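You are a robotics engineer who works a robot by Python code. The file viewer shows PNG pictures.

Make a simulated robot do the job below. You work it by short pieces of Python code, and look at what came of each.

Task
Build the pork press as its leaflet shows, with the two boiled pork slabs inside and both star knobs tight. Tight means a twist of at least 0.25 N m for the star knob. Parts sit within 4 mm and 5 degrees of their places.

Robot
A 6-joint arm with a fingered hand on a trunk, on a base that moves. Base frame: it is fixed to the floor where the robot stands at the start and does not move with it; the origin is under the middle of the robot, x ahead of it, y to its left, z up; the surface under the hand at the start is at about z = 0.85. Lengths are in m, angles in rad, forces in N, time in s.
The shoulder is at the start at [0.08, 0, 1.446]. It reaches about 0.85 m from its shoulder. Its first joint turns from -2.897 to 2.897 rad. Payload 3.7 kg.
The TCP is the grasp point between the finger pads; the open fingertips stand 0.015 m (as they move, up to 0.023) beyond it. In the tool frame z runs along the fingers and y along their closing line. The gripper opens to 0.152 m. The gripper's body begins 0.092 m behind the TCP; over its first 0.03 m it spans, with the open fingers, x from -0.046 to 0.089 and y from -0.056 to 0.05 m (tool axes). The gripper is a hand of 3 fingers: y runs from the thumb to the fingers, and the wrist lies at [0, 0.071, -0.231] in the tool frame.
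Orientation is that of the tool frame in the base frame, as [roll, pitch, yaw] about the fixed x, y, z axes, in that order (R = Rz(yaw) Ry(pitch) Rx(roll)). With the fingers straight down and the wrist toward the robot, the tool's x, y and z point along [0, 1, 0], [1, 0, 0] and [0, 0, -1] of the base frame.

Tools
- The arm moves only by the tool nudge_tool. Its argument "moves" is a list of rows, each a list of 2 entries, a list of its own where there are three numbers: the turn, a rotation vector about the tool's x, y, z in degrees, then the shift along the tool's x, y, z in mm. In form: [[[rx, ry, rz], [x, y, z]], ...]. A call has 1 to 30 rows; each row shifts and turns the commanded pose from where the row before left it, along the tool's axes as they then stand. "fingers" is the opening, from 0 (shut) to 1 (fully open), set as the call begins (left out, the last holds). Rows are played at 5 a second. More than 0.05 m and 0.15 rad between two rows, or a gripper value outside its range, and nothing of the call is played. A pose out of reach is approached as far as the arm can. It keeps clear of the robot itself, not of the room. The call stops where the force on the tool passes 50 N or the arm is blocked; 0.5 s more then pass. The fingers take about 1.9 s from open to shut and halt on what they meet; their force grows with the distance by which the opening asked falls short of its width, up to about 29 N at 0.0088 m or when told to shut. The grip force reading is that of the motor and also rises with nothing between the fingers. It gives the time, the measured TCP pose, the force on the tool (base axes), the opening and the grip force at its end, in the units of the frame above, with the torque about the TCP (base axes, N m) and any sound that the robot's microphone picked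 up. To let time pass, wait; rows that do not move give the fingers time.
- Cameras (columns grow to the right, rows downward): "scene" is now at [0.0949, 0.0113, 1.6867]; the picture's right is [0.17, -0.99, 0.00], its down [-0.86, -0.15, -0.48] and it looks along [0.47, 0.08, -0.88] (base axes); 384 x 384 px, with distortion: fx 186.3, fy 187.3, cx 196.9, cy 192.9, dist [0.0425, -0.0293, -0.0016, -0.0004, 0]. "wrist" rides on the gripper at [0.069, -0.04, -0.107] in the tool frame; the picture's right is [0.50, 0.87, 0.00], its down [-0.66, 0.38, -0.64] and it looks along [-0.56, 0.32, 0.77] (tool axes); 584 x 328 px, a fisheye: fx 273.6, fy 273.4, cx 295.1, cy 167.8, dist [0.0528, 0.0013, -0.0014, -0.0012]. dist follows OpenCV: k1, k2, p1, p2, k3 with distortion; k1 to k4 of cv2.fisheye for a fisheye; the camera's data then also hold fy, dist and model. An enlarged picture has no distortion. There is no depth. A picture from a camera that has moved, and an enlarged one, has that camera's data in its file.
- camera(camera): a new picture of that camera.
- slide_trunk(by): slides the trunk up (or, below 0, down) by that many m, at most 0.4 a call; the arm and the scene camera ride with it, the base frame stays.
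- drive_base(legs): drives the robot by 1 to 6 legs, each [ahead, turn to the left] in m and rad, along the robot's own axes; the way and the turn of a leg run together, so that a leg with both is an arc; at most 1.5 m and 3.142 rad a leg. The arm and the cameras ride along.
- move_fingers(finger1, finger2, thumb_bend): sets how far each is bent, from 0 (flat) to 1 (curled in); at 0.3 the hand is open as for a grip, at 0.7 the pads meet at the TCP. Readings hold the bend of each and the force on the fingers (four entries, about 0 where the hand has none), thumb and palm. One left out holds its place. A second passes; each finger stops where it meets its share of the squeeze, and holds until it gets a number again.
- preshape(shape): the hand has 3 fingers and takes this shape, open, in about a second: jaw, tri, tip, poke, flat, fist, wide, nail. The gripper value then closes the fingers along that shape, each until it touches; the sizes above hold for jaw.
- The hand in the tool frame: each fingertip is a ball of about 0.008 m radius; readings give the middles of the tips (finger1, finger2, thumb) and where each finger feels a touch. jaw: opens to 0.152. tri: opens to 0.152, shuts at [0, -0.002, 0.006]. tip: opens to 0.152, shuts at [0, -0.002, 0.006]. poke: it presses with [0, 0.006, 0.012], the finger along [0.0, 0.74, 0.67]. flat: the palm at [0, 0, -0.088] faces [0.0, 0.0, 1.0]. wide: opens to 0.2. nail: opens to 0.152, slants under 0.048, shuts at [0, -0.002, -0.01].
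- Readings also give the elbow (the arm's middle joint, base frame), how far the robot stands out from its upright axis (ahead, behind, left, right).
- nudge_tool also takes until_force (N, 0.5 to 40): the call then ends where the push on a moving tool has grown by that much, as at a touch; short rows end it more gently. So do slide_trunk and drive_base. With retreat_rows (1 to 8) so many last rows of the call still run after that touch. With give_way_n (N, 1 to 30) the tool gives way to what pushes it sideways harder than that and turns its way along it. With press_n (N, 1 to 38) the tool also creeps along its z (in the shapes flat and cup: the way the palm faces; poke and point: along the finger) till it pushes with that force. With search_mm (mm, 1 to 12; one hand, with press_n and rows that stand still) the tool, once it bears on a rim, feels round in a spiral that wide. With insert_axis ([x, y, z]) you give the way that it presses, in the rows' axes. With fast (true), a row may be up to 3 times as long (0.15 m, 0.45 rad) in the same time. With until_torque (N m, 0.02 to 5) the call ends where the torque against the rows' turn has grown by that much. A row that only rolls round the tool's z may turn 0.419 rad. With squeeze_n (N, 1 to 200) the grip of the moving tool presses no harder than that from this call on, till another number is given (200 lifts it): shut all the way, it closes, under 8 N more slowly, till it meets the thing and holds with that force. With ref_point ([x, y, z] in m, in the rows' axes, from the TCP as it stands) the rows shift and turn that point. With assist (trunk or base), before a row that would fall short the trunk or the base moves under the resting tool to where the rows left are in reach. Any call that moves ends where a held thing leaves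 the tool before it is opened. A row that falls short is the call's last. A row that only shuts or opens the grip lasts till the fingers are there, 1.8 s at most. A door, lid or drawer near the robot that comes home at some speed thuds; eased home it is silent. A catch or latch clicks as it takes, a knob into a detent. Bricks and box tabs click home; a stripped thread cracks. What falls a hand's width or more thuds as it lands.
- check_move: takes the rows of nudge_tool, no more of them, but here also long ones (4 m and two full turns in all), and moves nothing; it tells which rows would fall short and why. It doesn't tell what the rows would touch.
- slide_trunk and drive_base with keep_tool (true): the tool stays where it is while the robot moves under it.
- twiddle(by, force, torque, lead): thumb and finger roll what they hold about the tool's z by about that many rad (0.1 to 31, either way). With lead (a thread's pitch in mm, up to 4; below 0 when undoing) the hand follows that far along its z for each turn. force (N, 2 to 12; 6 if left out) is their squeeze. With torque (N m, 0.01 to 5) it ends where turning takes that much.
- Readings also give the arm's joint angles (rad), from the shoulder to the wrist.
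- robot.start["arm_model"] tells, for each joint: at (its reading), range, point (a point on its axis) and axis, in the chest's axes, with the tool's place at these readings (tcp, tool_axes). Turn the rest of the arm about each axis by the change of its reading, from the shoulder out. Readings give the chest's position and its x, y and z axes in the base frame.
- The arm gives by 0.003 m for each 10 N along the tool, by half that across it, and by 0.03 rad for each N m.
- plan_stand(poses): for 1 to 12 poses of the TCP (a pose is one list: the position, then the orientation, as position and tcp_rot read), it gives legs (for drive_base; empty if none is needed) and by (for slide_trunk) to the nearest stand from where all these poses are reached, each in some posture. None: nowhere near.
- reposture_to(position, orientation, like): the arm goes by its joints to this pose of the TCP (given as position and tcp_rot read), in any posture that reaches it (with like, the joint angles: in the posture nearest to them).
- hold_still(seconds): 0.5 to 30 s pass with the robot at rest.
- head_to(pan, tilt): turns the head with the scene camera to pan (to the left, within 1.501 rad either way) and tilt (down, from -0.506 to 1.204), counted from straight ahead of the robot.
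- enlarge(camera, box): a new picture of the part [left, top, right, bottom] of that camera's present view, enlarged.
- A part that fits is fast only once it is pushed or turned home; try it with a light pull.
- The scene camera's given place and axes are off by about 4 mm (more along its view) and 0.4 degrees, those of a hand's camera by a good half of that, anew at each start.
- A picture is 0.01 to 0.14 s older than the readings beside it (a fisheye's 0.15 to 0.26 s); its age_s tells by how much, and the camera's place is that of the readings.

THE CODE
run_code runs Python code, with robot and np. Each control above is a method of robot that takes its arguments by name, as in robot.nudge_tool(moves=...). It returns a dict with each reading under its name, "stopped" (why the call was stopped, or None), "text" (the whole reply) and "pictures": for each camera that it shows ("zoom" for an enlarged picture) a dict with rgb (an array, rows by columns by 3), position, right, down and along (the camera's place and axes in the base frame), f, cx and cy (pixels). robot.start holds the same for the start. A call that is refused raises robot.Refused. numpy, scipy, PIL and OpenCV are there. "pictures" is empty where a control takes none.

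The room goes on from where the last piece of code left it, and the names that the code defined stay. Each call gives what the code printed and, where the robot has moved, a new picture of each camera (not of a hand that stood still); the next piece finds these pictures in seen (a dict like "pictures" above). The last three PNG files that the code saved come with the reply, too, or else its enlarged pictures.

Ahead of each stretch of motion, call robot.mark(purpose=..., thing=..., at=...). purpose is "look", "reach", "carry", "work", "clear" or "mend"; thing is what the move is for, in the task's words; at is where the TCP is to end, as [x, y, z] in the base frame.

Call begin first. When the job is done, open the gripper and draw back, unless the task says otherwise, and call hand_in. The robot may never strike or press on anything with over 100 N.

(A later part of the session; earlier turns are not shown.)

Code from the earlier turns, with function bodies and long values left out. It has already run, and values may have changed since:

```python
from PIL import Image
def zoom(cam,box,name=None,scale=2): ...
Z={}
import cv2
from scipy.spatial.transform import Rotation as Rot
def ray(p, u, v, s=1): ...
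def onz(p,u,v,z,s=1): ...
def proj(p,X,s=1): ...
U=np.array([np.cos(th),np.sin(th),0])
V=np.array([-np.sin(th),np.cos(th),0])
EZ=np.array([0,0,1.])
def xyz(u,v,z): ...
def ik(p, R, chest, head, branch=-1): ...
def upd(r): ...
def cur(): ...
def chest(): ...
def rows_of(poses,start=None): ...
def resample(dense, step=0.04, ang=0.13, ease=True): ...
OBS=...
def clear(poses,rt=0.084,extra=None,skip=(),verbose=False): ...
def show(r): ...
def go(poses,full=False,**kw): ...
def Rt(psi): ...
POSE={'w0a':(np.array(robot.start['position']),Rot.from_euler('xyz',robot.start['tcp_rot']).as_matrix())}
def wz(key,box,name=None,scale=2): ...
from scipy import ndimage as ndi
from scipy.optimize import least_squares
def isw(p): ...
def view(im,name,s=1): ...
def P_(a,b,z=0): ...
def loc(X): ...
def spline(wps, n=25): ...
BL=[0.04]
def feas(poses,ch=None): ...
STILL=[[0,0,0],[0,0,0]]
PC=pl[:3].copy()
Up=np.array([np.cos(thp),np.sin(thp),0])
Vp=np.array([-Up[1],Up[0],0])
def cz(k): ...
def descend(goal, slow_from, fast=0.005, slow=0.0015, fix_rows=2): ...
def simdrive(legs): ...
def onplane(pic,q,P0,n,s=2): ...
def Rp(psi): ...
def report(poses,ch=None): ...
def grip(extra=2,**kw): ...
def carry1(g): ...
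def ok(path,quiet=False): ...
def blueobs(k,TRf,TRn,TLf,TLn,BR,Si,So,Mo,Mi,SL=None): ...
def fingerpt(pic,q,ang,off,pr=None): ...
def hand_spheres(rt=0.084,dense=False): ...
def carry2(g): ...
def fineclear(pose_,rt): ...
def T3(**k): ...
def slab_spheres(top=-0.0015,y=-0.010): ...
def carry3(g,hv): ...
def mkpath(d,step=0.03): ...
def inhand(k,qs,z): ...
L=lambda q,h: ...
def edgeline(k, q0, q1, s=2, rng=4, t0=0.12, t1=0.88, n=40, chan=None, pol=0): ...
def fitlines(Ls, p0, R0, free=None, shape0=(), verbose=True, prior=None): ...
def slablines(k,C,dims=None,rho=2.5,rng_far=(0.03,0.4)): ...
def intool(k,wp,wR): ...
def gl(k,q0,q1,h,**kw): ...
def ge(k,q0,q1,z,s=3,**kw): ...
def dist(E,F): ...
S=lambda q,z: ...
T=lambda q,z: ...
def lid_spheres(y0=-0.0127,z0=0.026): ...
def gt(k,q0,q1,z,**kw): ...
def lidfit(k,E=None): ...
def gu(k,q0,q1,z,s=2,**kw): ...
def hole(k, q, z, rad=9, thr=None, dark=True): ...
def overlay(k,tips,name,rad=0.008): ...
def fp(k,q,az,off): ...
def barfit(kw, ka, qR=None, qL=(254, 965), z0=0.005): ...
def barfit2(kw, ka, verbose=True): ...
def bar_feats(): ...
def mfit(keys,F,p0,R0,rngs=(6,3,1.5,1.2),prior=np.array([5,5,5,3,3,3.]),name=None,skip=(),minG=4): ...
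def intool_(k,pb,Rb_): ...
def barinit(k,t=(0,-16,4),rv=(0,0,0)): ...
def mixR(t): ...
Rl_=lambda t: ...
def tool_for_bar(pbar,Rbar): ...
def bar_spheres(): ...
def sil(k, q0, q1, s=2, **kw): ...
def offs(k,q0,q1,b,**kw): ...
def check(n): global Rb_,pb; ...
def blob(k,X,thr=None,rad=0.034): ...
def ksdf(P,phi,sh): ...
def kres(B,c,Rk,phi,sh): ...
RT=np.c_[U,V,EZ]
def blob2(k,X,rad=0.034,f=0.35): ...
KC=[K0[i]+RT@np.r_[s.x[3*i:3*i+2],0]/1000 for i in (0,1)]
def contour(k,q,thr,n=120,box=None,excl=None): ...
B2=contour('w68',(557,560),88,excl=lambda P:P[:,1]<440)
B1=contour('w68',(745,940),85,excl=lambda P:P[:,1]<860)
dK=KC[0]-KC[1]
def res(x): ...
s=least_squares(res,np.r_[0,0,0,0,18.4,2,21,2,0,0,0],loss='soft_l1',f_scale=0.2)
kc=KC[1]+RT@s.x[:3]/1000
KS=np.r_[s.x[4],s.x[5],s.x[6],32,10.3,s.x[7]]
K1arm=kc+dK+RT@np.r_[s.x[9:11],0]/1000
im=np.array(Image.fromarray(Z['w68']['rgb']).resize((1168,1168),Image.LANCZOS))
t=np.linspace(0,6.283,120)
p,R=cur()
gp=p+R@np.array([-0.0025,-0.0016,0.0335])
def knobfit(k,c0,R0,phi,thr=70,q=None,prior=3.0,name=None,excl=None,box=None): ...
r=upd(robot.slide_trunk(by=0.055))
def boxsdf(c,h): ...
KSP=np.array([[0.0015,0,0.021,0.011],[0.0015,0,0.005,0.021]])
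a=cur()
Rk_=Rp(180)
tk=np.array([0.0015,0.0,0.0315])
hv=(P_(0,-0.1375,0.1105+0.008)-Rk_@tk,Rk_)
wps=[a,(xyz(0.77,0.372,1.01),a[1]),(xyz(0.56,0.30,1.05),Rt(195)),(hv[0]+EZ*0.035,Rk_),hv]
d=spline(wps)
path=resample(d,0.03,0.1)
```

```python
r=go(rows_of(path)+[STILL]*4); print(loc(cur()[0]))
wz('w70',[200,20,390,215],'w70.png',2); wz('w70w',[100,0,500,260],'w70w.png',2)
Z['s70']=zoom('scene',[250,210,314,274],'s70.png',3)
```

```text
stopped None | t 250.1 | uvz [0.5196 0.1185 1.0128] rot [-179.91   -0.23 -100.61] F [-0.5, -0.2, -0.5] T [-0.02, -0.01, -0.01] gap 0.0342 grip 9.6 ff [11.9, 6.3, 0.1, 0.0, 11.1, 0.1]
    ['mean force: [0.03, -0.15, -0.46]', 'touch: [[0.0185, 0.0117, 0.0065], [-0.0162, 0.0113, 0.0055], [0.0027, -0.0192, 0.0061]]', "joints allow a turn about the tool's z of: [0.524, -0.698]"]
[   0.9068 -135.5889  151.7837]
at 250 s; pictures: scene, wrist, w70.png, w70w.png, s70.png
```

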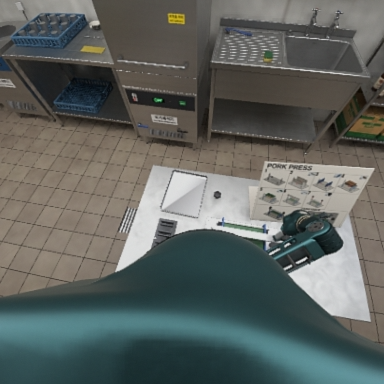

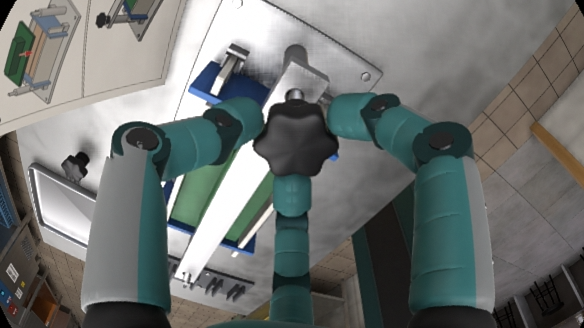

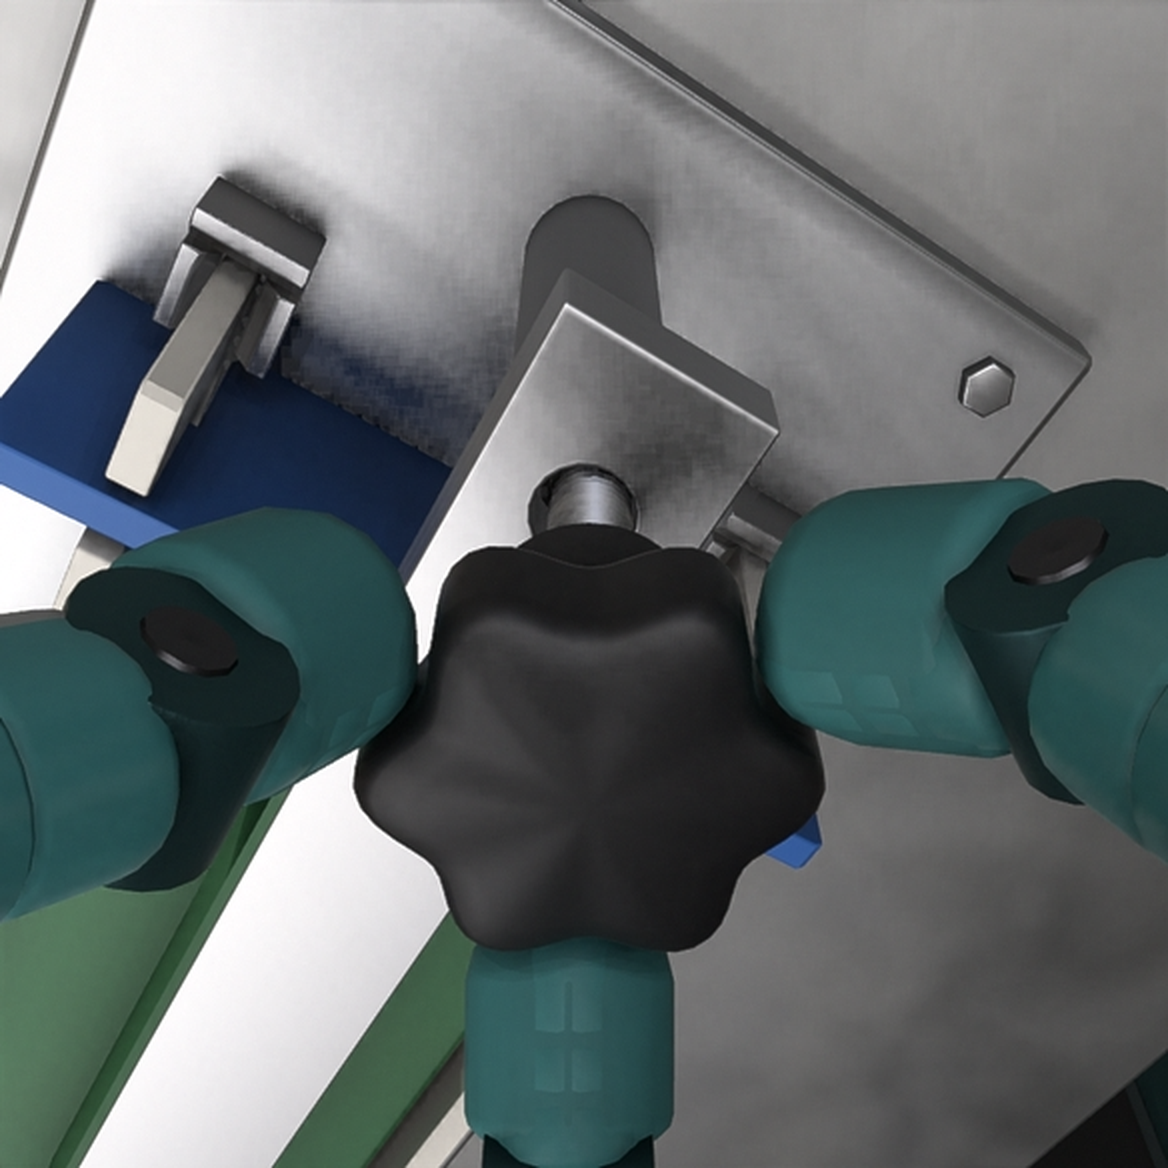

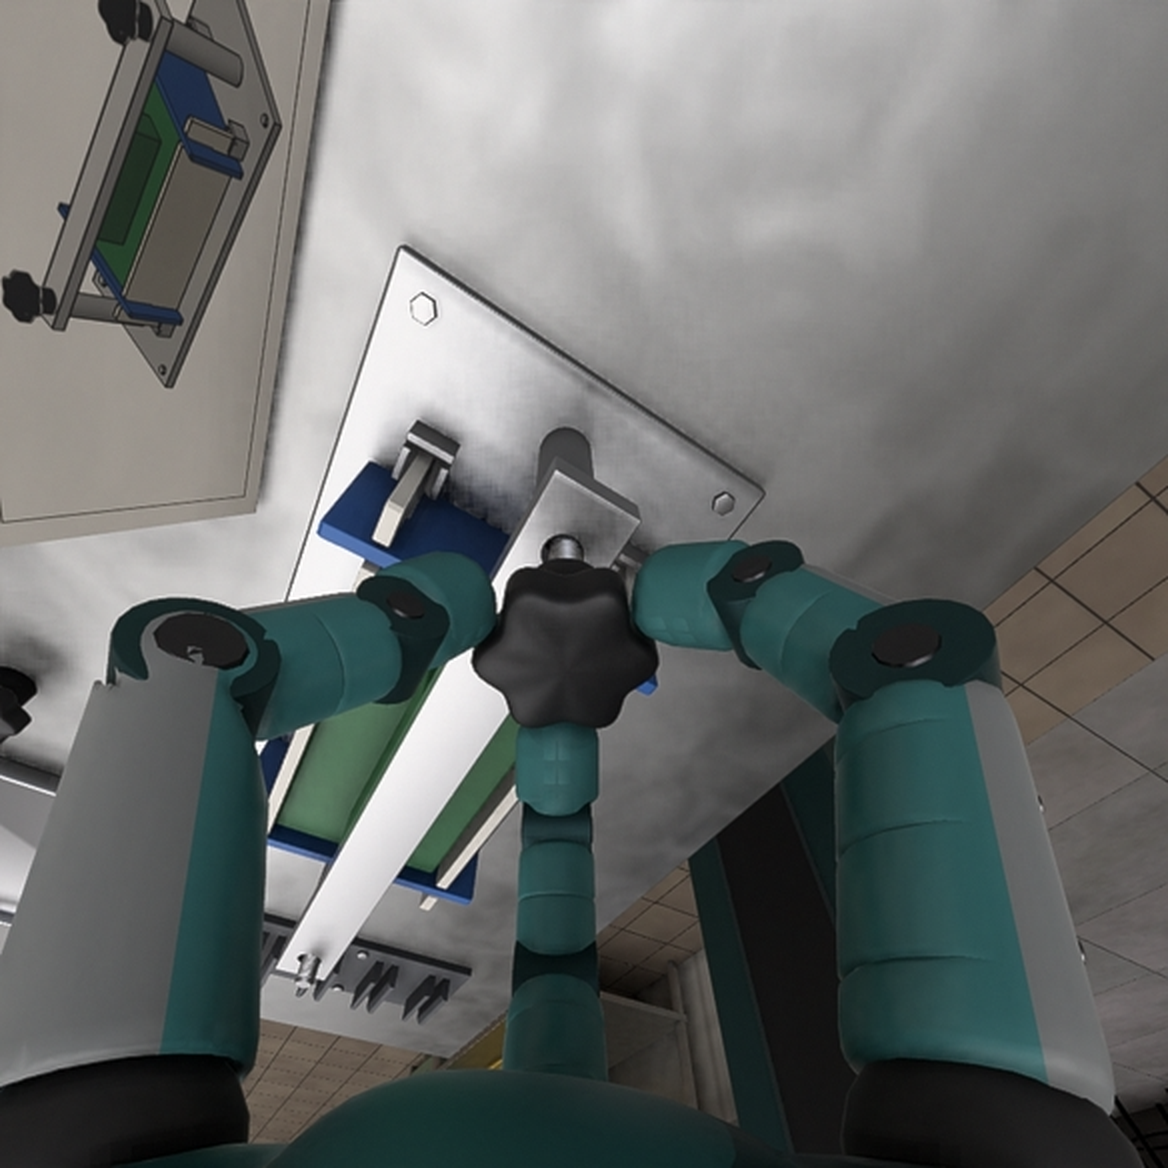

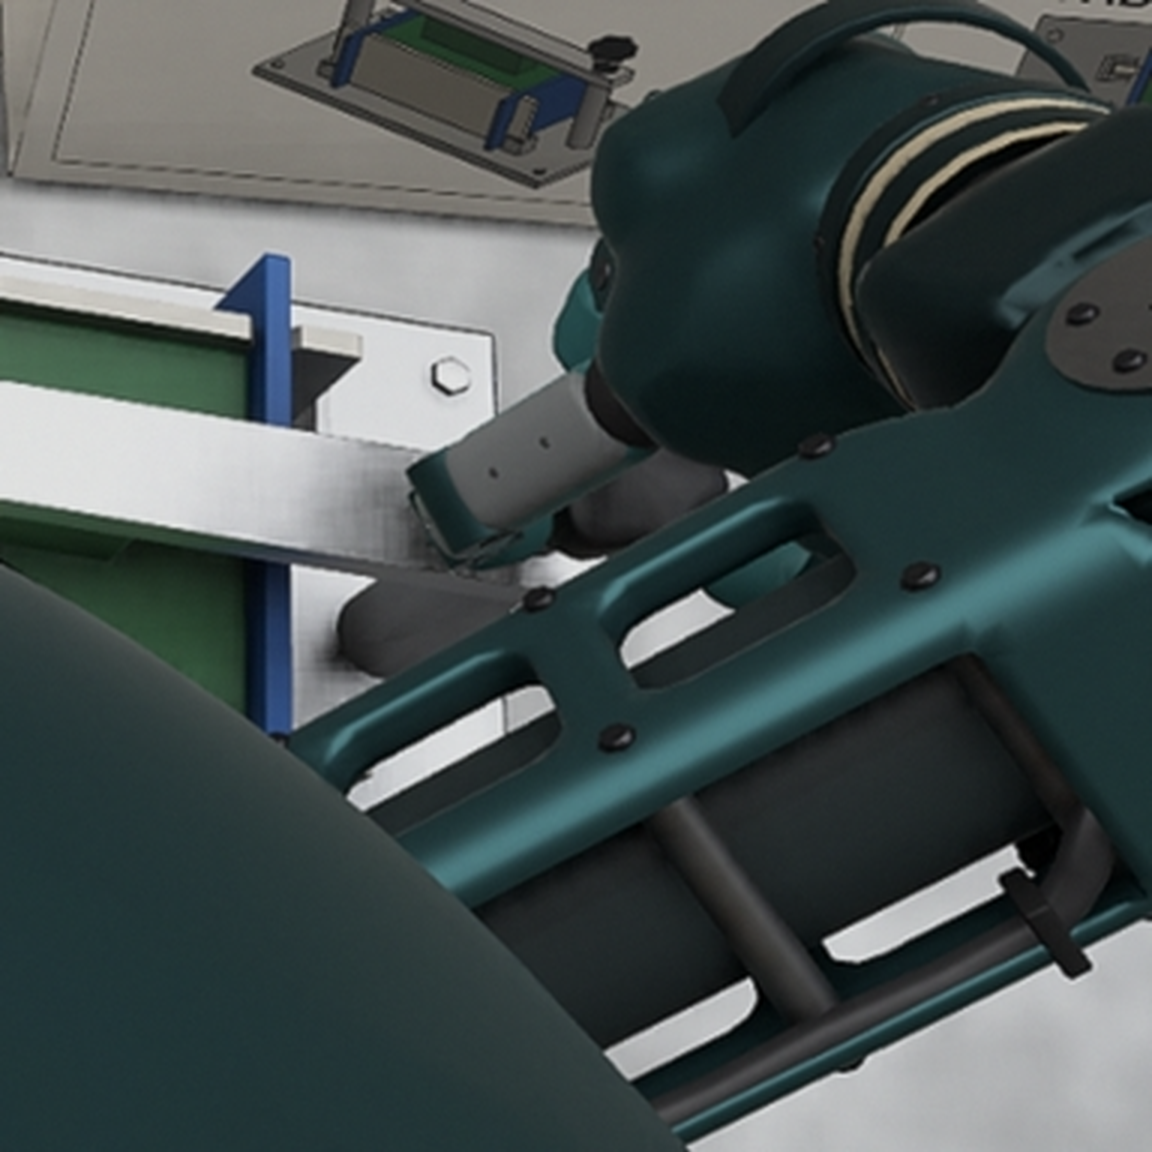

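```python
# hub radius from the other knob, standing on the table
def edgepts(k,pts,normals_from,rng=5,pol=1):
    g=Z[k]['rgb'].astype(float).mean(2); out=[]
    for q in pts:
        q=(np.array(q,float)+0.5)/2-0.5; n=q-((np.array(normals_from)+0.5)/2-0.5); n/=np.linalg.norm(n); t=np.array([-n[1],n[0]]); o=np.arange(-rng,rng+.01,.25)
        pr=np.mean([ndi.map_coordinates(g,[(q+j*t+o[:,None]*n)[:,1],(q+j*t+o[:,None]*n)[:,0]],order=1) for j in (-1,0,1)],0)
        G=ndi.gaussian_filter1d(np.log(pr+5),2,order=1)*pol; out.append(q+n*o[np.argmax(G)])
    return np.array(out)
def circ(k,P,z,r=None):
    X=np.array([loc(onz(cz(k),*q,z))[:2] for q in P])
    s=least_squares(lambda x:np.r_[np.linalg.norm(X-x[:2],axis=1)-x[2],0 if r is None else 30*(x[2]-r)],np.r_[X.mean(0)+[-2,4],r or 10],loss='soft_l1',f_scale=0.1); return s.x.round(2),np.abs(s.fun).max().round(2)
arc=lambda c,a,b,t0,t1,n=15:[(c[0]+a*np.cos(t),c[1]-b*np.sin(t)) for t in np.radians(np.linspace(t0,t1,n))]
P=edgepts('w69',arc((854,1095),97,75,5,175),(854,1095)); print('hub k1',circ('w69',P,0.8505))
P=edgepts('w70',arc((589,250),64,54,5,175),(589,250)); print('post foot',circ('w70',P,PC[2]),circ('w70',P,PC[2],10.8))
P=edgepts('w70',arc((583,512),54,48,-15,195),(583,512),rng=3); print('bar hole',circ('w70',P,PC[2]+0.0975),circ('w70',P,PC[2]+0.0975,6.15))
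print('post sides',offs('w70',(525,255),(518,345),-137.5,rng=3),offs('w70',(653,250),(661,322),-137.5,rng=3))
w=cz('w70w'); print('bolts',L((424,307),0.003),L((724,503),0.003), 'cam',loc(w['position']))
w=cz('w70'); print('bolt',L((990,391),0.003))
```

```text
hub k1 (array([205.62, 134.69,  11.48]), np.float64(0.3))
post foot (array([   0.51, -137.41,   10.97]), np.float64(0.05)) (array([   0.62, -137.6 ,   10.8 ]), np.float64(0.11))
bar hole (array([   1.75, -137.34,    6.29]), np.float64(0.11)) (array([   1.85, -137.47,    6.15]), np.float64(0.2))
post sides (array([11.47, 11.52]), array([-0.39,  0.92]), 40, 0.08) (array([-10.5 , -10.38]), array([-0.64,  0.77]), 40, 0.05)
bolts [  70.4 -156.2    3. ] [ -69.1 -156.1    3. ] cam [  39.4339 -201.3978  257.4298]
bolt [ -69.9 -155.6    3. ]
at 250 s; pictures: none, as the robot has not moved
```

```python
KS[4]=11.3
def ksdf(P,phi,sh):
    R0,A,z1,z2,Rh,rd=sh
    rho=np.hypot(P[...,0],P[...,1]); t=np.arctan2(P[...,1],P[...,0])
    dr=rho-(R0+A*np.cos(6*(t-phi)))+rd; dz=np.maximum(z1-P[...,2],P[...,2]-z2)+rd
    star=np.hypot(np.maximum(dr,0),np.maximum(dz,0))+np.minimum(np.maximum(dr,dz),0)-rd
    dr=rho-Rh; dz=np.maximum(-P[...,2],P[...,2]-z1-1)
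    hub=np.hypot(np.maximum(dr,0),np.maximum(dz,0))+np.minimum(np.maximum(dr,dz),0)
    return np.minimum(star,hub)
def kfit(k,c0,R0,phi,name=None,prior=5.0,rngs=(10,5,3)):
    # model-guided outline search, then a silhouette fit
    c=cz(k); rgb=Z[k]['rgb'].astype(float); g=np.log(rgb.mean(2)+8); teal=ndi.binary_dilation(ndi.gaussian_filter(rgb[...,1]-rgb[...,0],1)>9,iterations=2)
    def pose(x): return c0+R0@x[:3]/1000,R0@Rot.from_rotvec(np.radians(x[3:6])).as_matrix()
    x=np.zeros(6); t=np.linspace(0,6.283,180)
    for rng in rngs:
        cc,Rk=pose(x); m=np.zeros((1168,1168),np.uint8)
        for z in np.linspace(KS[2],32,16):
            e=min(z-KS[2],32-z); dr=0 if e>KS[5] else KS[5]-np.sqrt(max(KS[5]**2-(KS[5]-e)**2,0)); rr=KS[0]+KS[1]*np.cos(6*(t-phi))-dr
            cv2.fillPoly(m,[proj(c,cc+np.c_[rr*np.cos(t),rr*np.sin(t),z+0*t]@Rk.T/1000,2).round().astype(np.int32)],1)
        for z in np.linspace(0,20,20): cv2.fillPoly(m,[proj(c,cc+np.c_[KS[4]*np.cos(t),KS[4]*np.sin(t),z+0*t]@Rk.T/1000,2).round().astype(np.int32)],1)
        C=max(cv2.findContours(m,cv2.RETR_EXTERNAL,cv2.CHAIN_APPROX_NONE)[0],key=len)[:,0].astype(float)
        C=ndi.gaussian_filter1d(C,3,axis=0,mode='wrap'); T_=np.roll(C,-3,0)-np.roll(C,3,0); T_/=np.linalg.norm(T_,axis=1)[:,None]; N_=np.c_[T_[:,1],-T_[:,0]]
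        if ((C-C.mean(0))*N_).sum()<0: N_=-N_
        P=[]; o=np.arange(-rng-2,rng+2.01,.25)
        for i in range(0,len(C),8):
            q=(C[i]+0.5)/2-0.5; pts=q+o[:,None]*N_[i]
            if pts.min()<1 or pts.max()>582: continue
            pr=ndi.map_coordinates(g,[pts[:,1],pts[:,0]],order=1); G=ndi.gaussian_filter1d(pr,2,order=1)[8:-8]*4; j=np.argmax(G)
            if 0<j<len(G)-1 and G[j]>0.08:
                pl_=np.exp(pr); Gl=ndi.gaussian_filter1d(pl_,2,order=1)[8:-8]; j0=max(0,j-5); j=j0+np.argmax(Gl[j0:j+6]); e=pts[8+j]
                if not teal[int(e[1]+2*N_[i][1]),int(e[0]+2*N_[i][0])] and not teal[int(e[1]),int(e[0])]: P.append(e)
        P=np.array(P); B=(c['position'],np.array([ray(c,*p_)[1] for p_ in P]),P)
        s=least_squares(lambda x:np.r_[kres(B,*pose(x),phi,KS),x[3:5]/prior*0.15],x,loss='cauchy',f_scale=0.05*rng); x=s.x
    cc,Rk=pose(x); sd=np.sqrt(np.diag(np.linalg.inv(s.jac.T@s.jac)))*0.15; p,R=POSE[k]
    print('n',len(P),'fit',np.median(np.abs(s.fun)).round(2),'sd',sd.round(2),'\n bottom in tool',(R.T@(cc-p)*1000).round(2),'top',(R.T@(cc+Rk[:,2]*0.032-p)*1000).round(2),'\n bottom in box',loc(cc).round(2),'top',loc(cc+Rk[:,2]*0.032).round(2),'lean a,b deg',np.degrees([Rk[:,2]@Up,Rk[:,2]@Vp]).round(2),'dphi',x[5].round(1))
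    if name:
        im=np.array(Image.fromarray(Z[k]['rgb']).resize((1168,1168),Image.LANCZOS)); cv2.polylines(im,[C.astype(np.int32)],True,(0,255,0),1)
        for q,e in zip(P,s.fun): cv2.circle(im,(int(2*q[0]+1),int(2*q[1]+1)),2,(255,0,0) if abs(e)<0.3 else (255,255,0),-1)
        view(im,name)
    return cc,Rk
def kinit(k,t=(1.5,0,31.5)):
    p,R=POSE[k]; return p+R@np.array(t)/1000,R@np.diag([1,-1,-1.])
cc,Rk=kfit('w69',*kinit('w69'),0.0)
cc,Rk=kfit('w70',*kinit('w70'),0.0,name='a.png')
```

```text
n 138 fit 0.03 sd [0.08 0.09 0.09 0.21 0.18 0.14] 
 bottom in tool [ 0.19 -0.52 29.91] top [ 1.27 -0.78 -2.07] 
 bottom in box [291.36 122.03  -8.42] top [291.98 121.25  23.56] lean a,b deg [ 1.11 -1.39] dphi -0.1
n 101 fit 0.03 sd [0.13 0.12 0.11 0.29 0.27 0.18] 
 bottom in tool [ 1.35 -0.01 30.13] top [ 1.81 -0.22 -1.87] 
 bottom in box [   0.97 -137.06  121.66] top [   1.13 -137.39  153.66] lean a,b deg [ 0.29 -0.6 ] dphi -0.1
at 250 s; pictures: a.png
```

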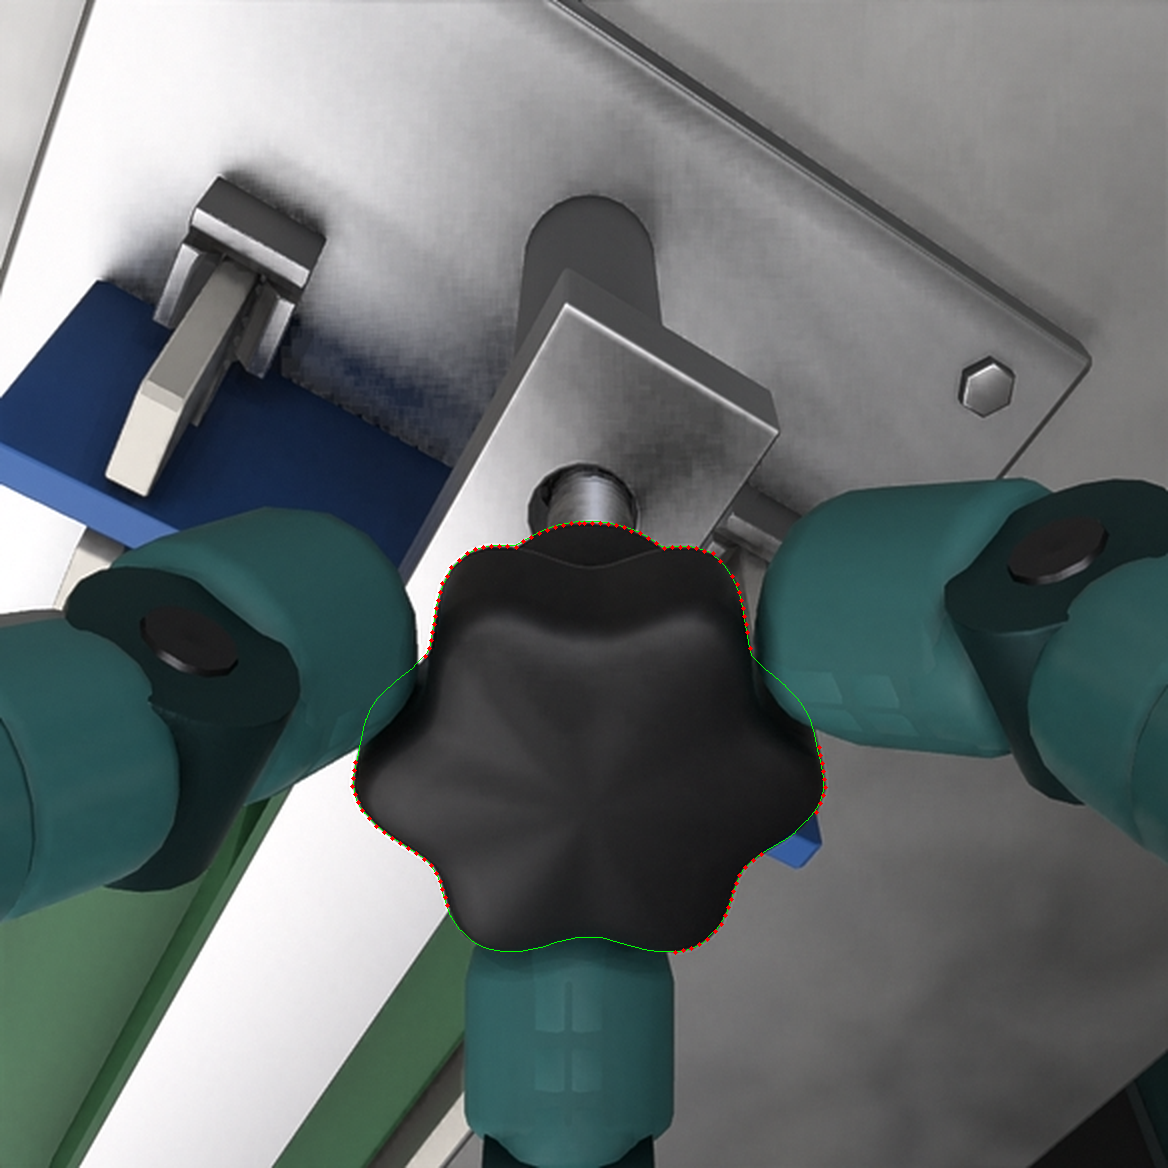

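```python
a=cur()
goal=(a[0]-Up*0.0004-Vp*0.0006-EZ*0.018,a[1])
r=go(rows_of(descend(goal,1.004,fast=0.003,slow=0.001,fix_rows=2)),until_force=3.0)
r=go([STILL]*3); print(loc(cur()[0]))
wz('w71',[200,20,390,215])
cc,Rk=kfit('w71',*kinit('w71',(1.3,0,30.1)),0.0,name='a.png')
```

```text
stopped stopped in row 13: the force on the tool changed by as much as was asked; the commanded pose now lies on the row's line, as far along as the tool got | t 253.2 | uvz [0.519  0.1188 0.9965] rot [-179.91   -0.23 -100.61] F [4.0, 0.2, -3.8] T [-0.04, -0.09, -0.01] gap 0.0334 grip 13.9 ff [14.1, 9.4, 0.0, 0.1, 14.3, 0.0]
    ['touch: [[0.0182, 0.0112, 0.0056], [-0.0167, 0.0111, 0.0061], [0.0016, -0.0197, 0.0061]]', "joints allow a turn about the tool's z of: [0.698, -0.698]", "stopped in row 13: the force on the tool changed by as much as was asked; the commanded pose now lies on the row's line, as far along as the tool got"]
stopped None | t 254.3 | uvz [0.5191 0.1185 0.9983] rot [-179.79   -0.23 -100.61] F [3.0, -0.3, 0.2] T [0.01, -0.08, -0.02] gap 0.0336 grip 14.3 ff [14.8, 9.9, 0.0, 0.1, 14.8, 0.0]
    ['mean force: [3.23, 0.11, -0.61]', 'touch: [[0.019, 0.0117, 0.0062], [-0.0167, 0.0103, 0.0059], [0.0017, -0.0195, 0.0069]]', "joints allow a turn about the tool's z of: [0.698, -0.698]"]
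[   0.3969 -135.5854  137.2837]
n 95 fit 0.04 sd [0.11 0.11 0.11 0.26 0.23 0.17] 
 bottom in tool [ 0.81 -0.7  31.74] top [ 1.5  -0.52 -0.25] 
 bottom in box [   1.21 -136.52  105.55] top [   0.92 -137.09  137.55] lean a,b deg [-0.52 -1.02] dphi -0.6
at 254 s; pictures: scene, wrist, a.png
```

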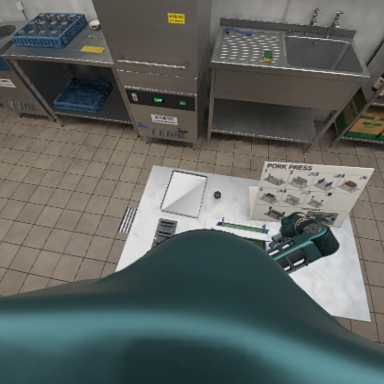

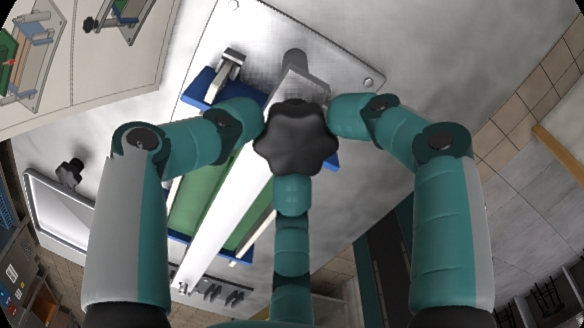

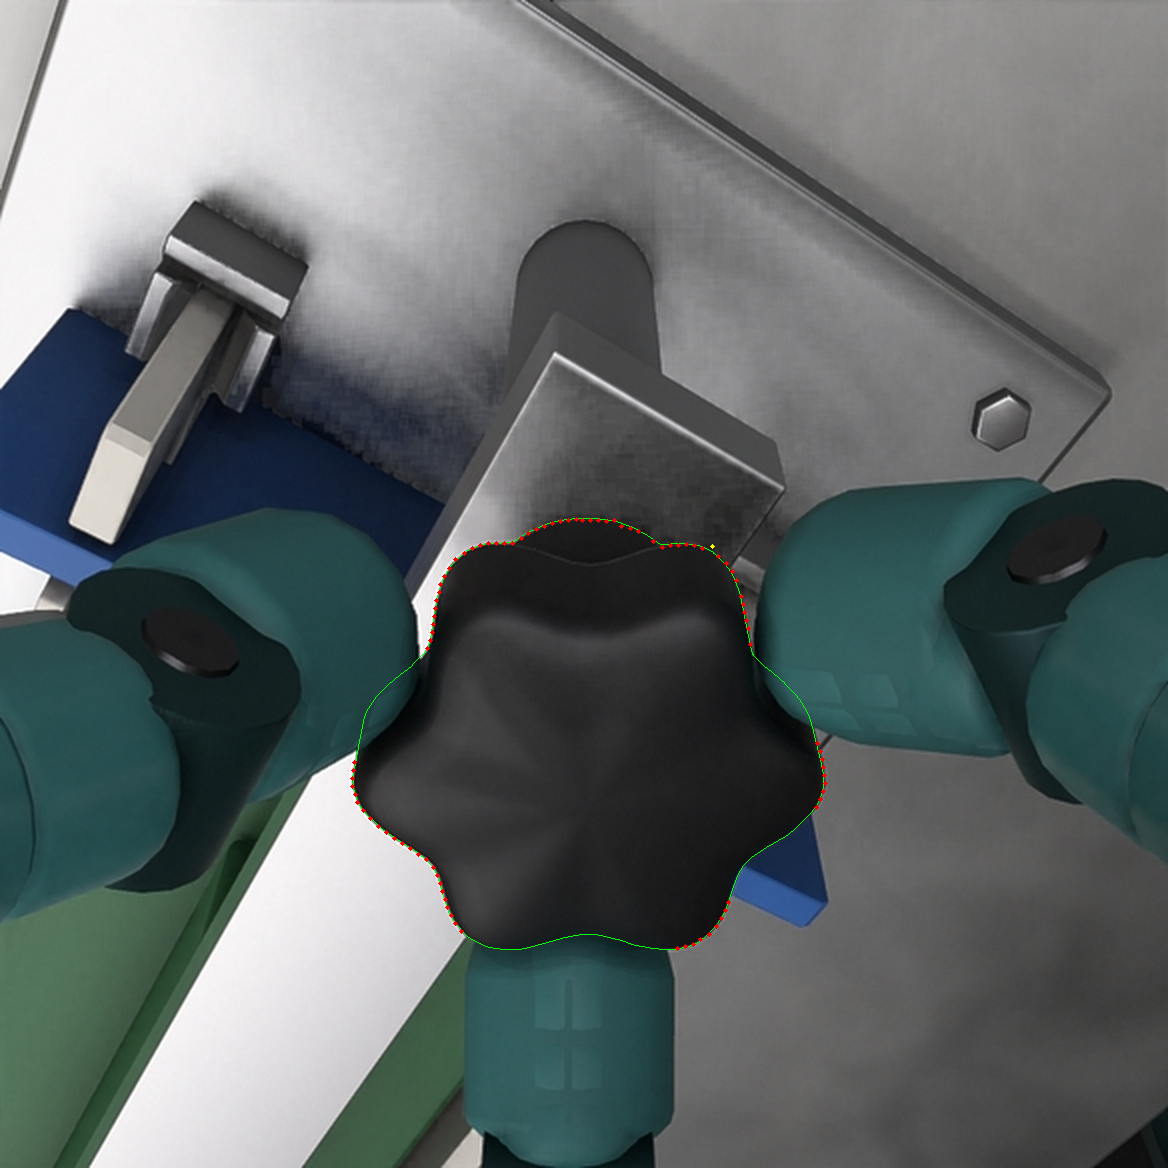

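```python
robot.mark(purpose='work',thing='star knob',at=[float(x) for x in cur()[0]-EZ*0.008])
r=upd(robot.twiddle(by=6.28,force=8,torque=0.4,lead=1.5)); print(r['text'])
wz('w72',[200,20,390,215],'w72.png',2)
None
```

```text
clock: 318.9
position: [0.5318, 0.0188, 0.9926]
tcp_rot: [-3.141, 0.013, -2.123]
ft_force: [-0.5, 0.4, -0.3]
mean force: [0.13, 0.18, 0.17]
ft_torque: [0.0, -0.01, 0.0]
finger_gap: 0.0459
grasp_force: 0.0
shape: tip
bend: [0.58, 0.58, 0.58]
finger forces: [0.0, 0.0, 0.0, 0.0, 0.0, 0.1]
fingertips: [[0.0256, 0.0144, 0.0055], [-0.0268, 0.0153, 0.0065], [-0.0001, -0.0317, 0.0056]]
joint angles: [0.922, 0.138, 0.0, 1.89, 0.36, -1.424, 2.653]
elbow: [0.3584, 0.2785, 1.1404]
trunk travel left (down, up): [-0.833, 0.007]
robot x, y, heading: [0.2422, 0.3694, -0.185]
stands out: [0.419, 0.268, 0.304, 0.397]
chest position: [0.2412, 0.3657, 1.4726]
chest axes: [[0.9828, -0.1844, 0.0], [0.1844, 0.9828, 0.0001], [0.0, -0.0001, 1.0]]
head pan, tilt: [0.173, 1.068]
fingers rolled: 5.236
strokes: 9
at 319 s; pictures: scene, wrist, w72.png
```

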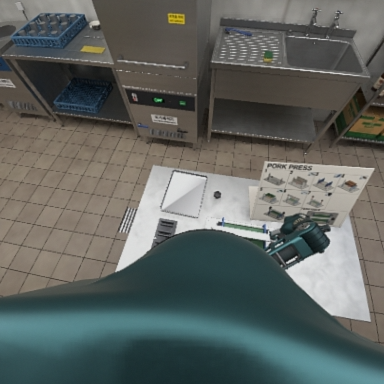

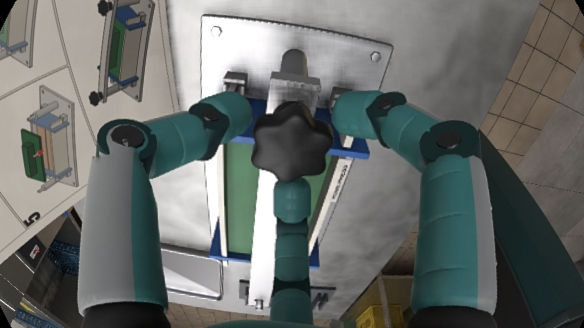

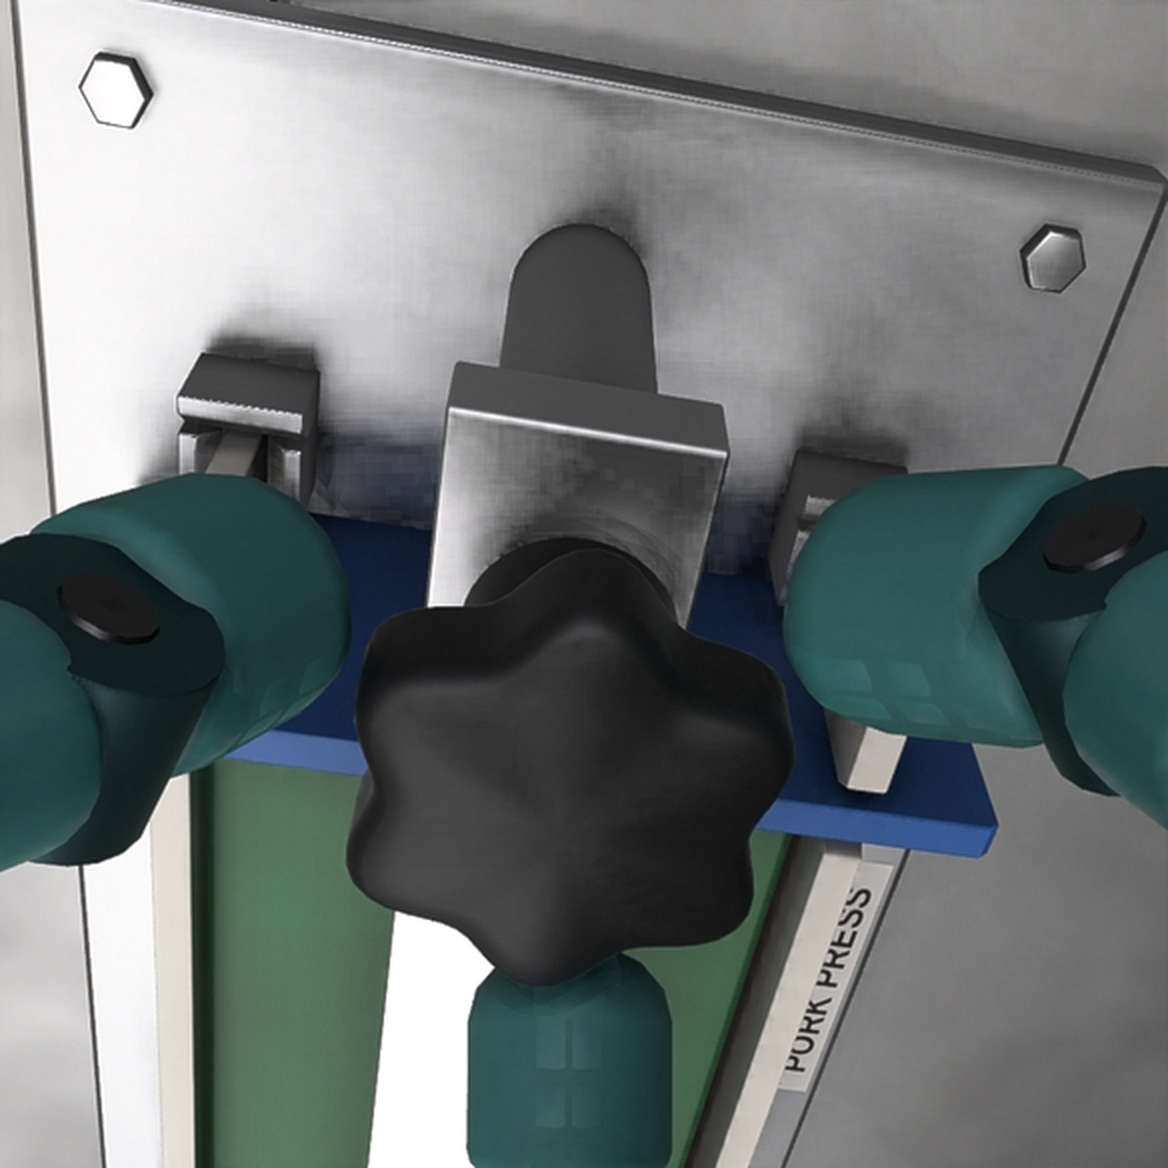

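```python
print(loc(cur()[0]))
best=None
cc,Rk=kfit('w72',*kinit('w72',(-0.5,0.5,29.5)),np.radians(-25),name='a.png',rngs=(16,10,5,3))
P=edgepts('w72',arc((581,284),70,60,5,175),(581,284)); print('post foot',circ('w72',P,PC[2],10.9))
w=cz('w72'); print('bolts',L((113,90),0.003),L((1057,260),0.003),'bar corners',L((449,408),0.0975),L((728,455),0.0975))
c0,h0=chest()
for ps in range(135,236,5):
    q,m,dr=ik(P_(0,-0.1375,0.132),Rp(ps),c0,h0); print(ps,np.round(q,2),round(m,2),round(dr,3))
```

```text
[   0.6172 -137.7834  131.5837]
n 52 fit 0.01 sd [0.14 0.13 0.27 0.95 0.34 1.44] 
 bottom in tool [ 0.11  0.32 27.95] top [-0.23  0.2  -4.05] 
 bottom in box [   0.43 -137.44  103.63] top [   0.49 -137.54  135.63] lean a,b deg [ 0.12 -0.18] dphi -13.6
post foot (array([   0.24, -137.14,   10.9 ]), np.float64(0.1))
bolts [  70.3 -155.7    3. ] [ -70.1 -155.2    3. ] bar corners [  15.2 -156.9   97.5] [ -12.4 -156.7   97.5]
135 [ 0.82  0.11  0.    1.92  0.02 -1.34  3.11] -0.11 0.199
140 [ 0.84  0.11  0.    1.92  0.09 -1.34  3.01] -0.01 0.199
145 [ 0.86  0.12  0.    1.92  0.16 -1.35  2.92] 0.08 0.198
150 [ 0.88  0.12  0.    1.91  0.23 -1.37  2.82] 0.18 0.197
155 [ 0.9   0.13  0.    1.9   0.29 -1.39  2.73] 0.27 0.195
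160 [ 0.91  0.14  0.    1.89  0.35 -1.42  2.64] 0.36 0.192
165 [ 0.93  0.15  0.    1.88  0.41 -1.45  2.55] 0.45 0.19
170 [ 0.94  0.16  0.    1.86  0.46 -1.49  2.47] 0.52 0.186
175 [ 0.95  0.17  0.    1.85  0.51 -1.52  2.39] 0.48 0.183
180 [ 0.97  0.18  0.    1.83  0.55 -1.56  2.31] 0.44 0.179
185 [ 0.97  0.2   0.    1.81  0.59 -1.61  2.23] 0.4 0.174
190 [ 0.98  0.21  0.    1.79  0.63 -1.65  2.16] 0.36 0.17
195 [ 0.99  0.23  0.    1.76  0.66 -1.7   2.08] 0.31 0.165
200 [ 0.99  0.25  0.    1.74  0.69 -1.74  2.01] 0.26 0.16
205 [ 1.    0.26  0.    1.71  0.71 -1.79  1.94] 0.22 0.155
210 [ 1.    0.28  0.    1.69  0.73 -1.84  1.87] 0.17 0.15
215 [ 1.    0.3   0.    1.66  0.74 -1.89  1.8 ] 0.12 0.145
220 [ 1.    0.32  0.    1.63  0.75 -1.93  1.74] 0.07 0.14
225 [ 0.99  0.33  0.    1.61  0.76 -1.98  1.67] 0.03 0.135
230 [ 0.99  0.35  0.    1.58  0.76 -2.03  1.6 ] -0.02 0.129
235 [ 0.99  0.37  0.    1.55  0.75 -2.07  1.52] -0.07 0.124
at 319 s; pictures: a.png
```

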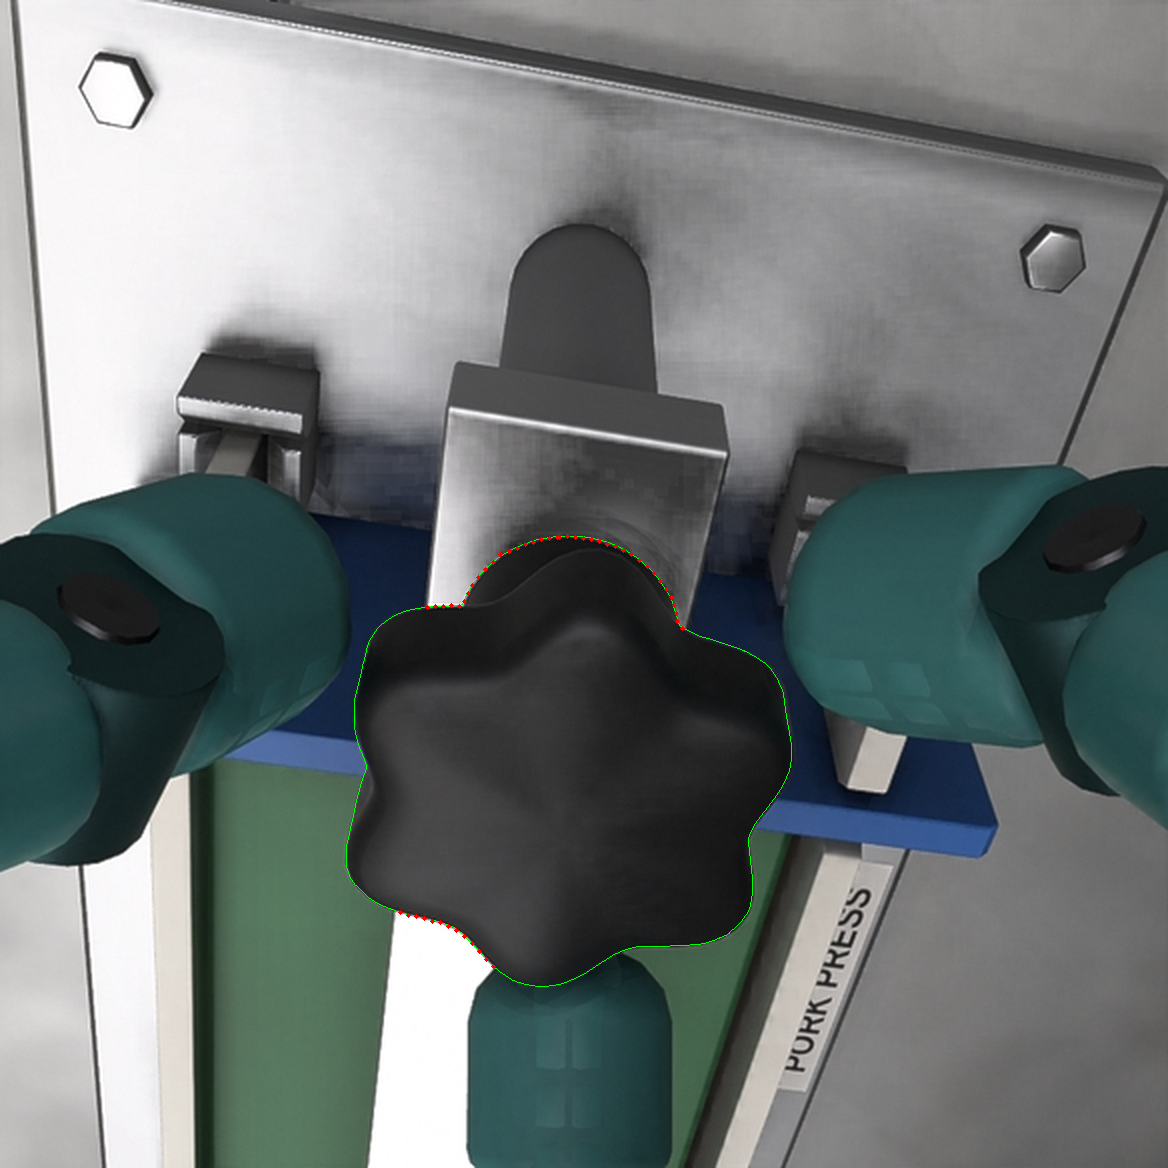

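```python
def roll(deg,n=None):
    n=n or int(np.ceil(abs(deg)/23.5)); return [[[0,0,deg/n],[0,0,0]] for _ in range(n)]
def psi_now(): R=cur()[1]; return np.degrees(np.arctan2(R[:,1]@Vp,R[:,1]@Up))%360
a=cur(); ps=psi_now(); print(ps)
fix=rows_of([(a[0]+EZ*0.0015,Rp(ps+4))])
back=roll(-(217-ps-4))
print(robot.check_move(moves=fix+back+roll(70)+roll(-70))['text'])
```

```text
159.27776654304117
every row is in reach
fingertips at the last pose, as now bent (base frame): [[0.529, -0.01, 0.989], [0.505, 0.038, 0.989], [0.558, 0.033, 0.989]]
at 319 s; pictures: scene, wrist
```

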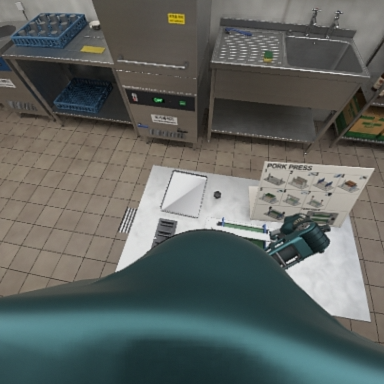

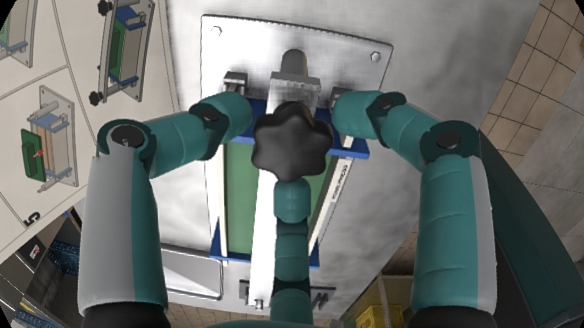

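```python
def brief(r,tag=''):
    print(tag,'t',r['clock'],'psi %.1f'%psi_now(),'loc',loc(cur()[0]).round(1),'F',r['ft_force'],'Tz',r['ft_torque'][2],'gap',r['finger_gap'],'ff',[r['finger forces'][i] for i in (0,1,4)],r['stopped'] or '',r.get('sound') or '')
def N(moves,tag='',**kw):
    r=upd(robot.nudge_tool(moves=moves,**kw)); brief(r,tag)
    ex=[l for l in r['text'].split('\n') if l.split(':')[0] not in robot.start and not l.startswith(('touch','joints allow','mean force','stopped'))]
    if ex: print('   ',ex)
    return r
r=N(fix+back,'back',fingers=0.33)
r=N([STILL],'close',fingers=0.0,squeeze_n=9)
r=N(roll(70,4),'turn',until_torque=0.25)
r=N([STILL]*2,'rest')
wz('w73',[200,20,390,215],'w73.png',2)
None
```

```text
back t 320.1 psi 217.1 loc [  -1.7 -137.2  133.4] F [0.0, -0.6, 0.7] Tz 0.01 gap 0.0512 ff [0.0, 0.0, 0.0]  
close t 321.5 psi 216.8 loc [  -1.4 -136.7  133.4] F [0.2, 0.9, -0.3] Tz -0.04 gap 0.0324 ff [6.6, 6.5, 7.7]  
turn t 322.8 psi 146.8 loc [  -0.7 -137.6  133.6] F [2.0, 1.9, 1.0] Tz 0.04 gap 0.0314 ff [7.1, 8.5, 7.8]  
rest t 323.7 psi 146.8 loc [  -0.7 -137.6  133.6] F [1.1, 2.7, 0.9] Tz 0.02 gap 0.0315 ff [7.0, 8.0, 8.2]
at 324 s; pictures: scene, wrist, w73.png
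```

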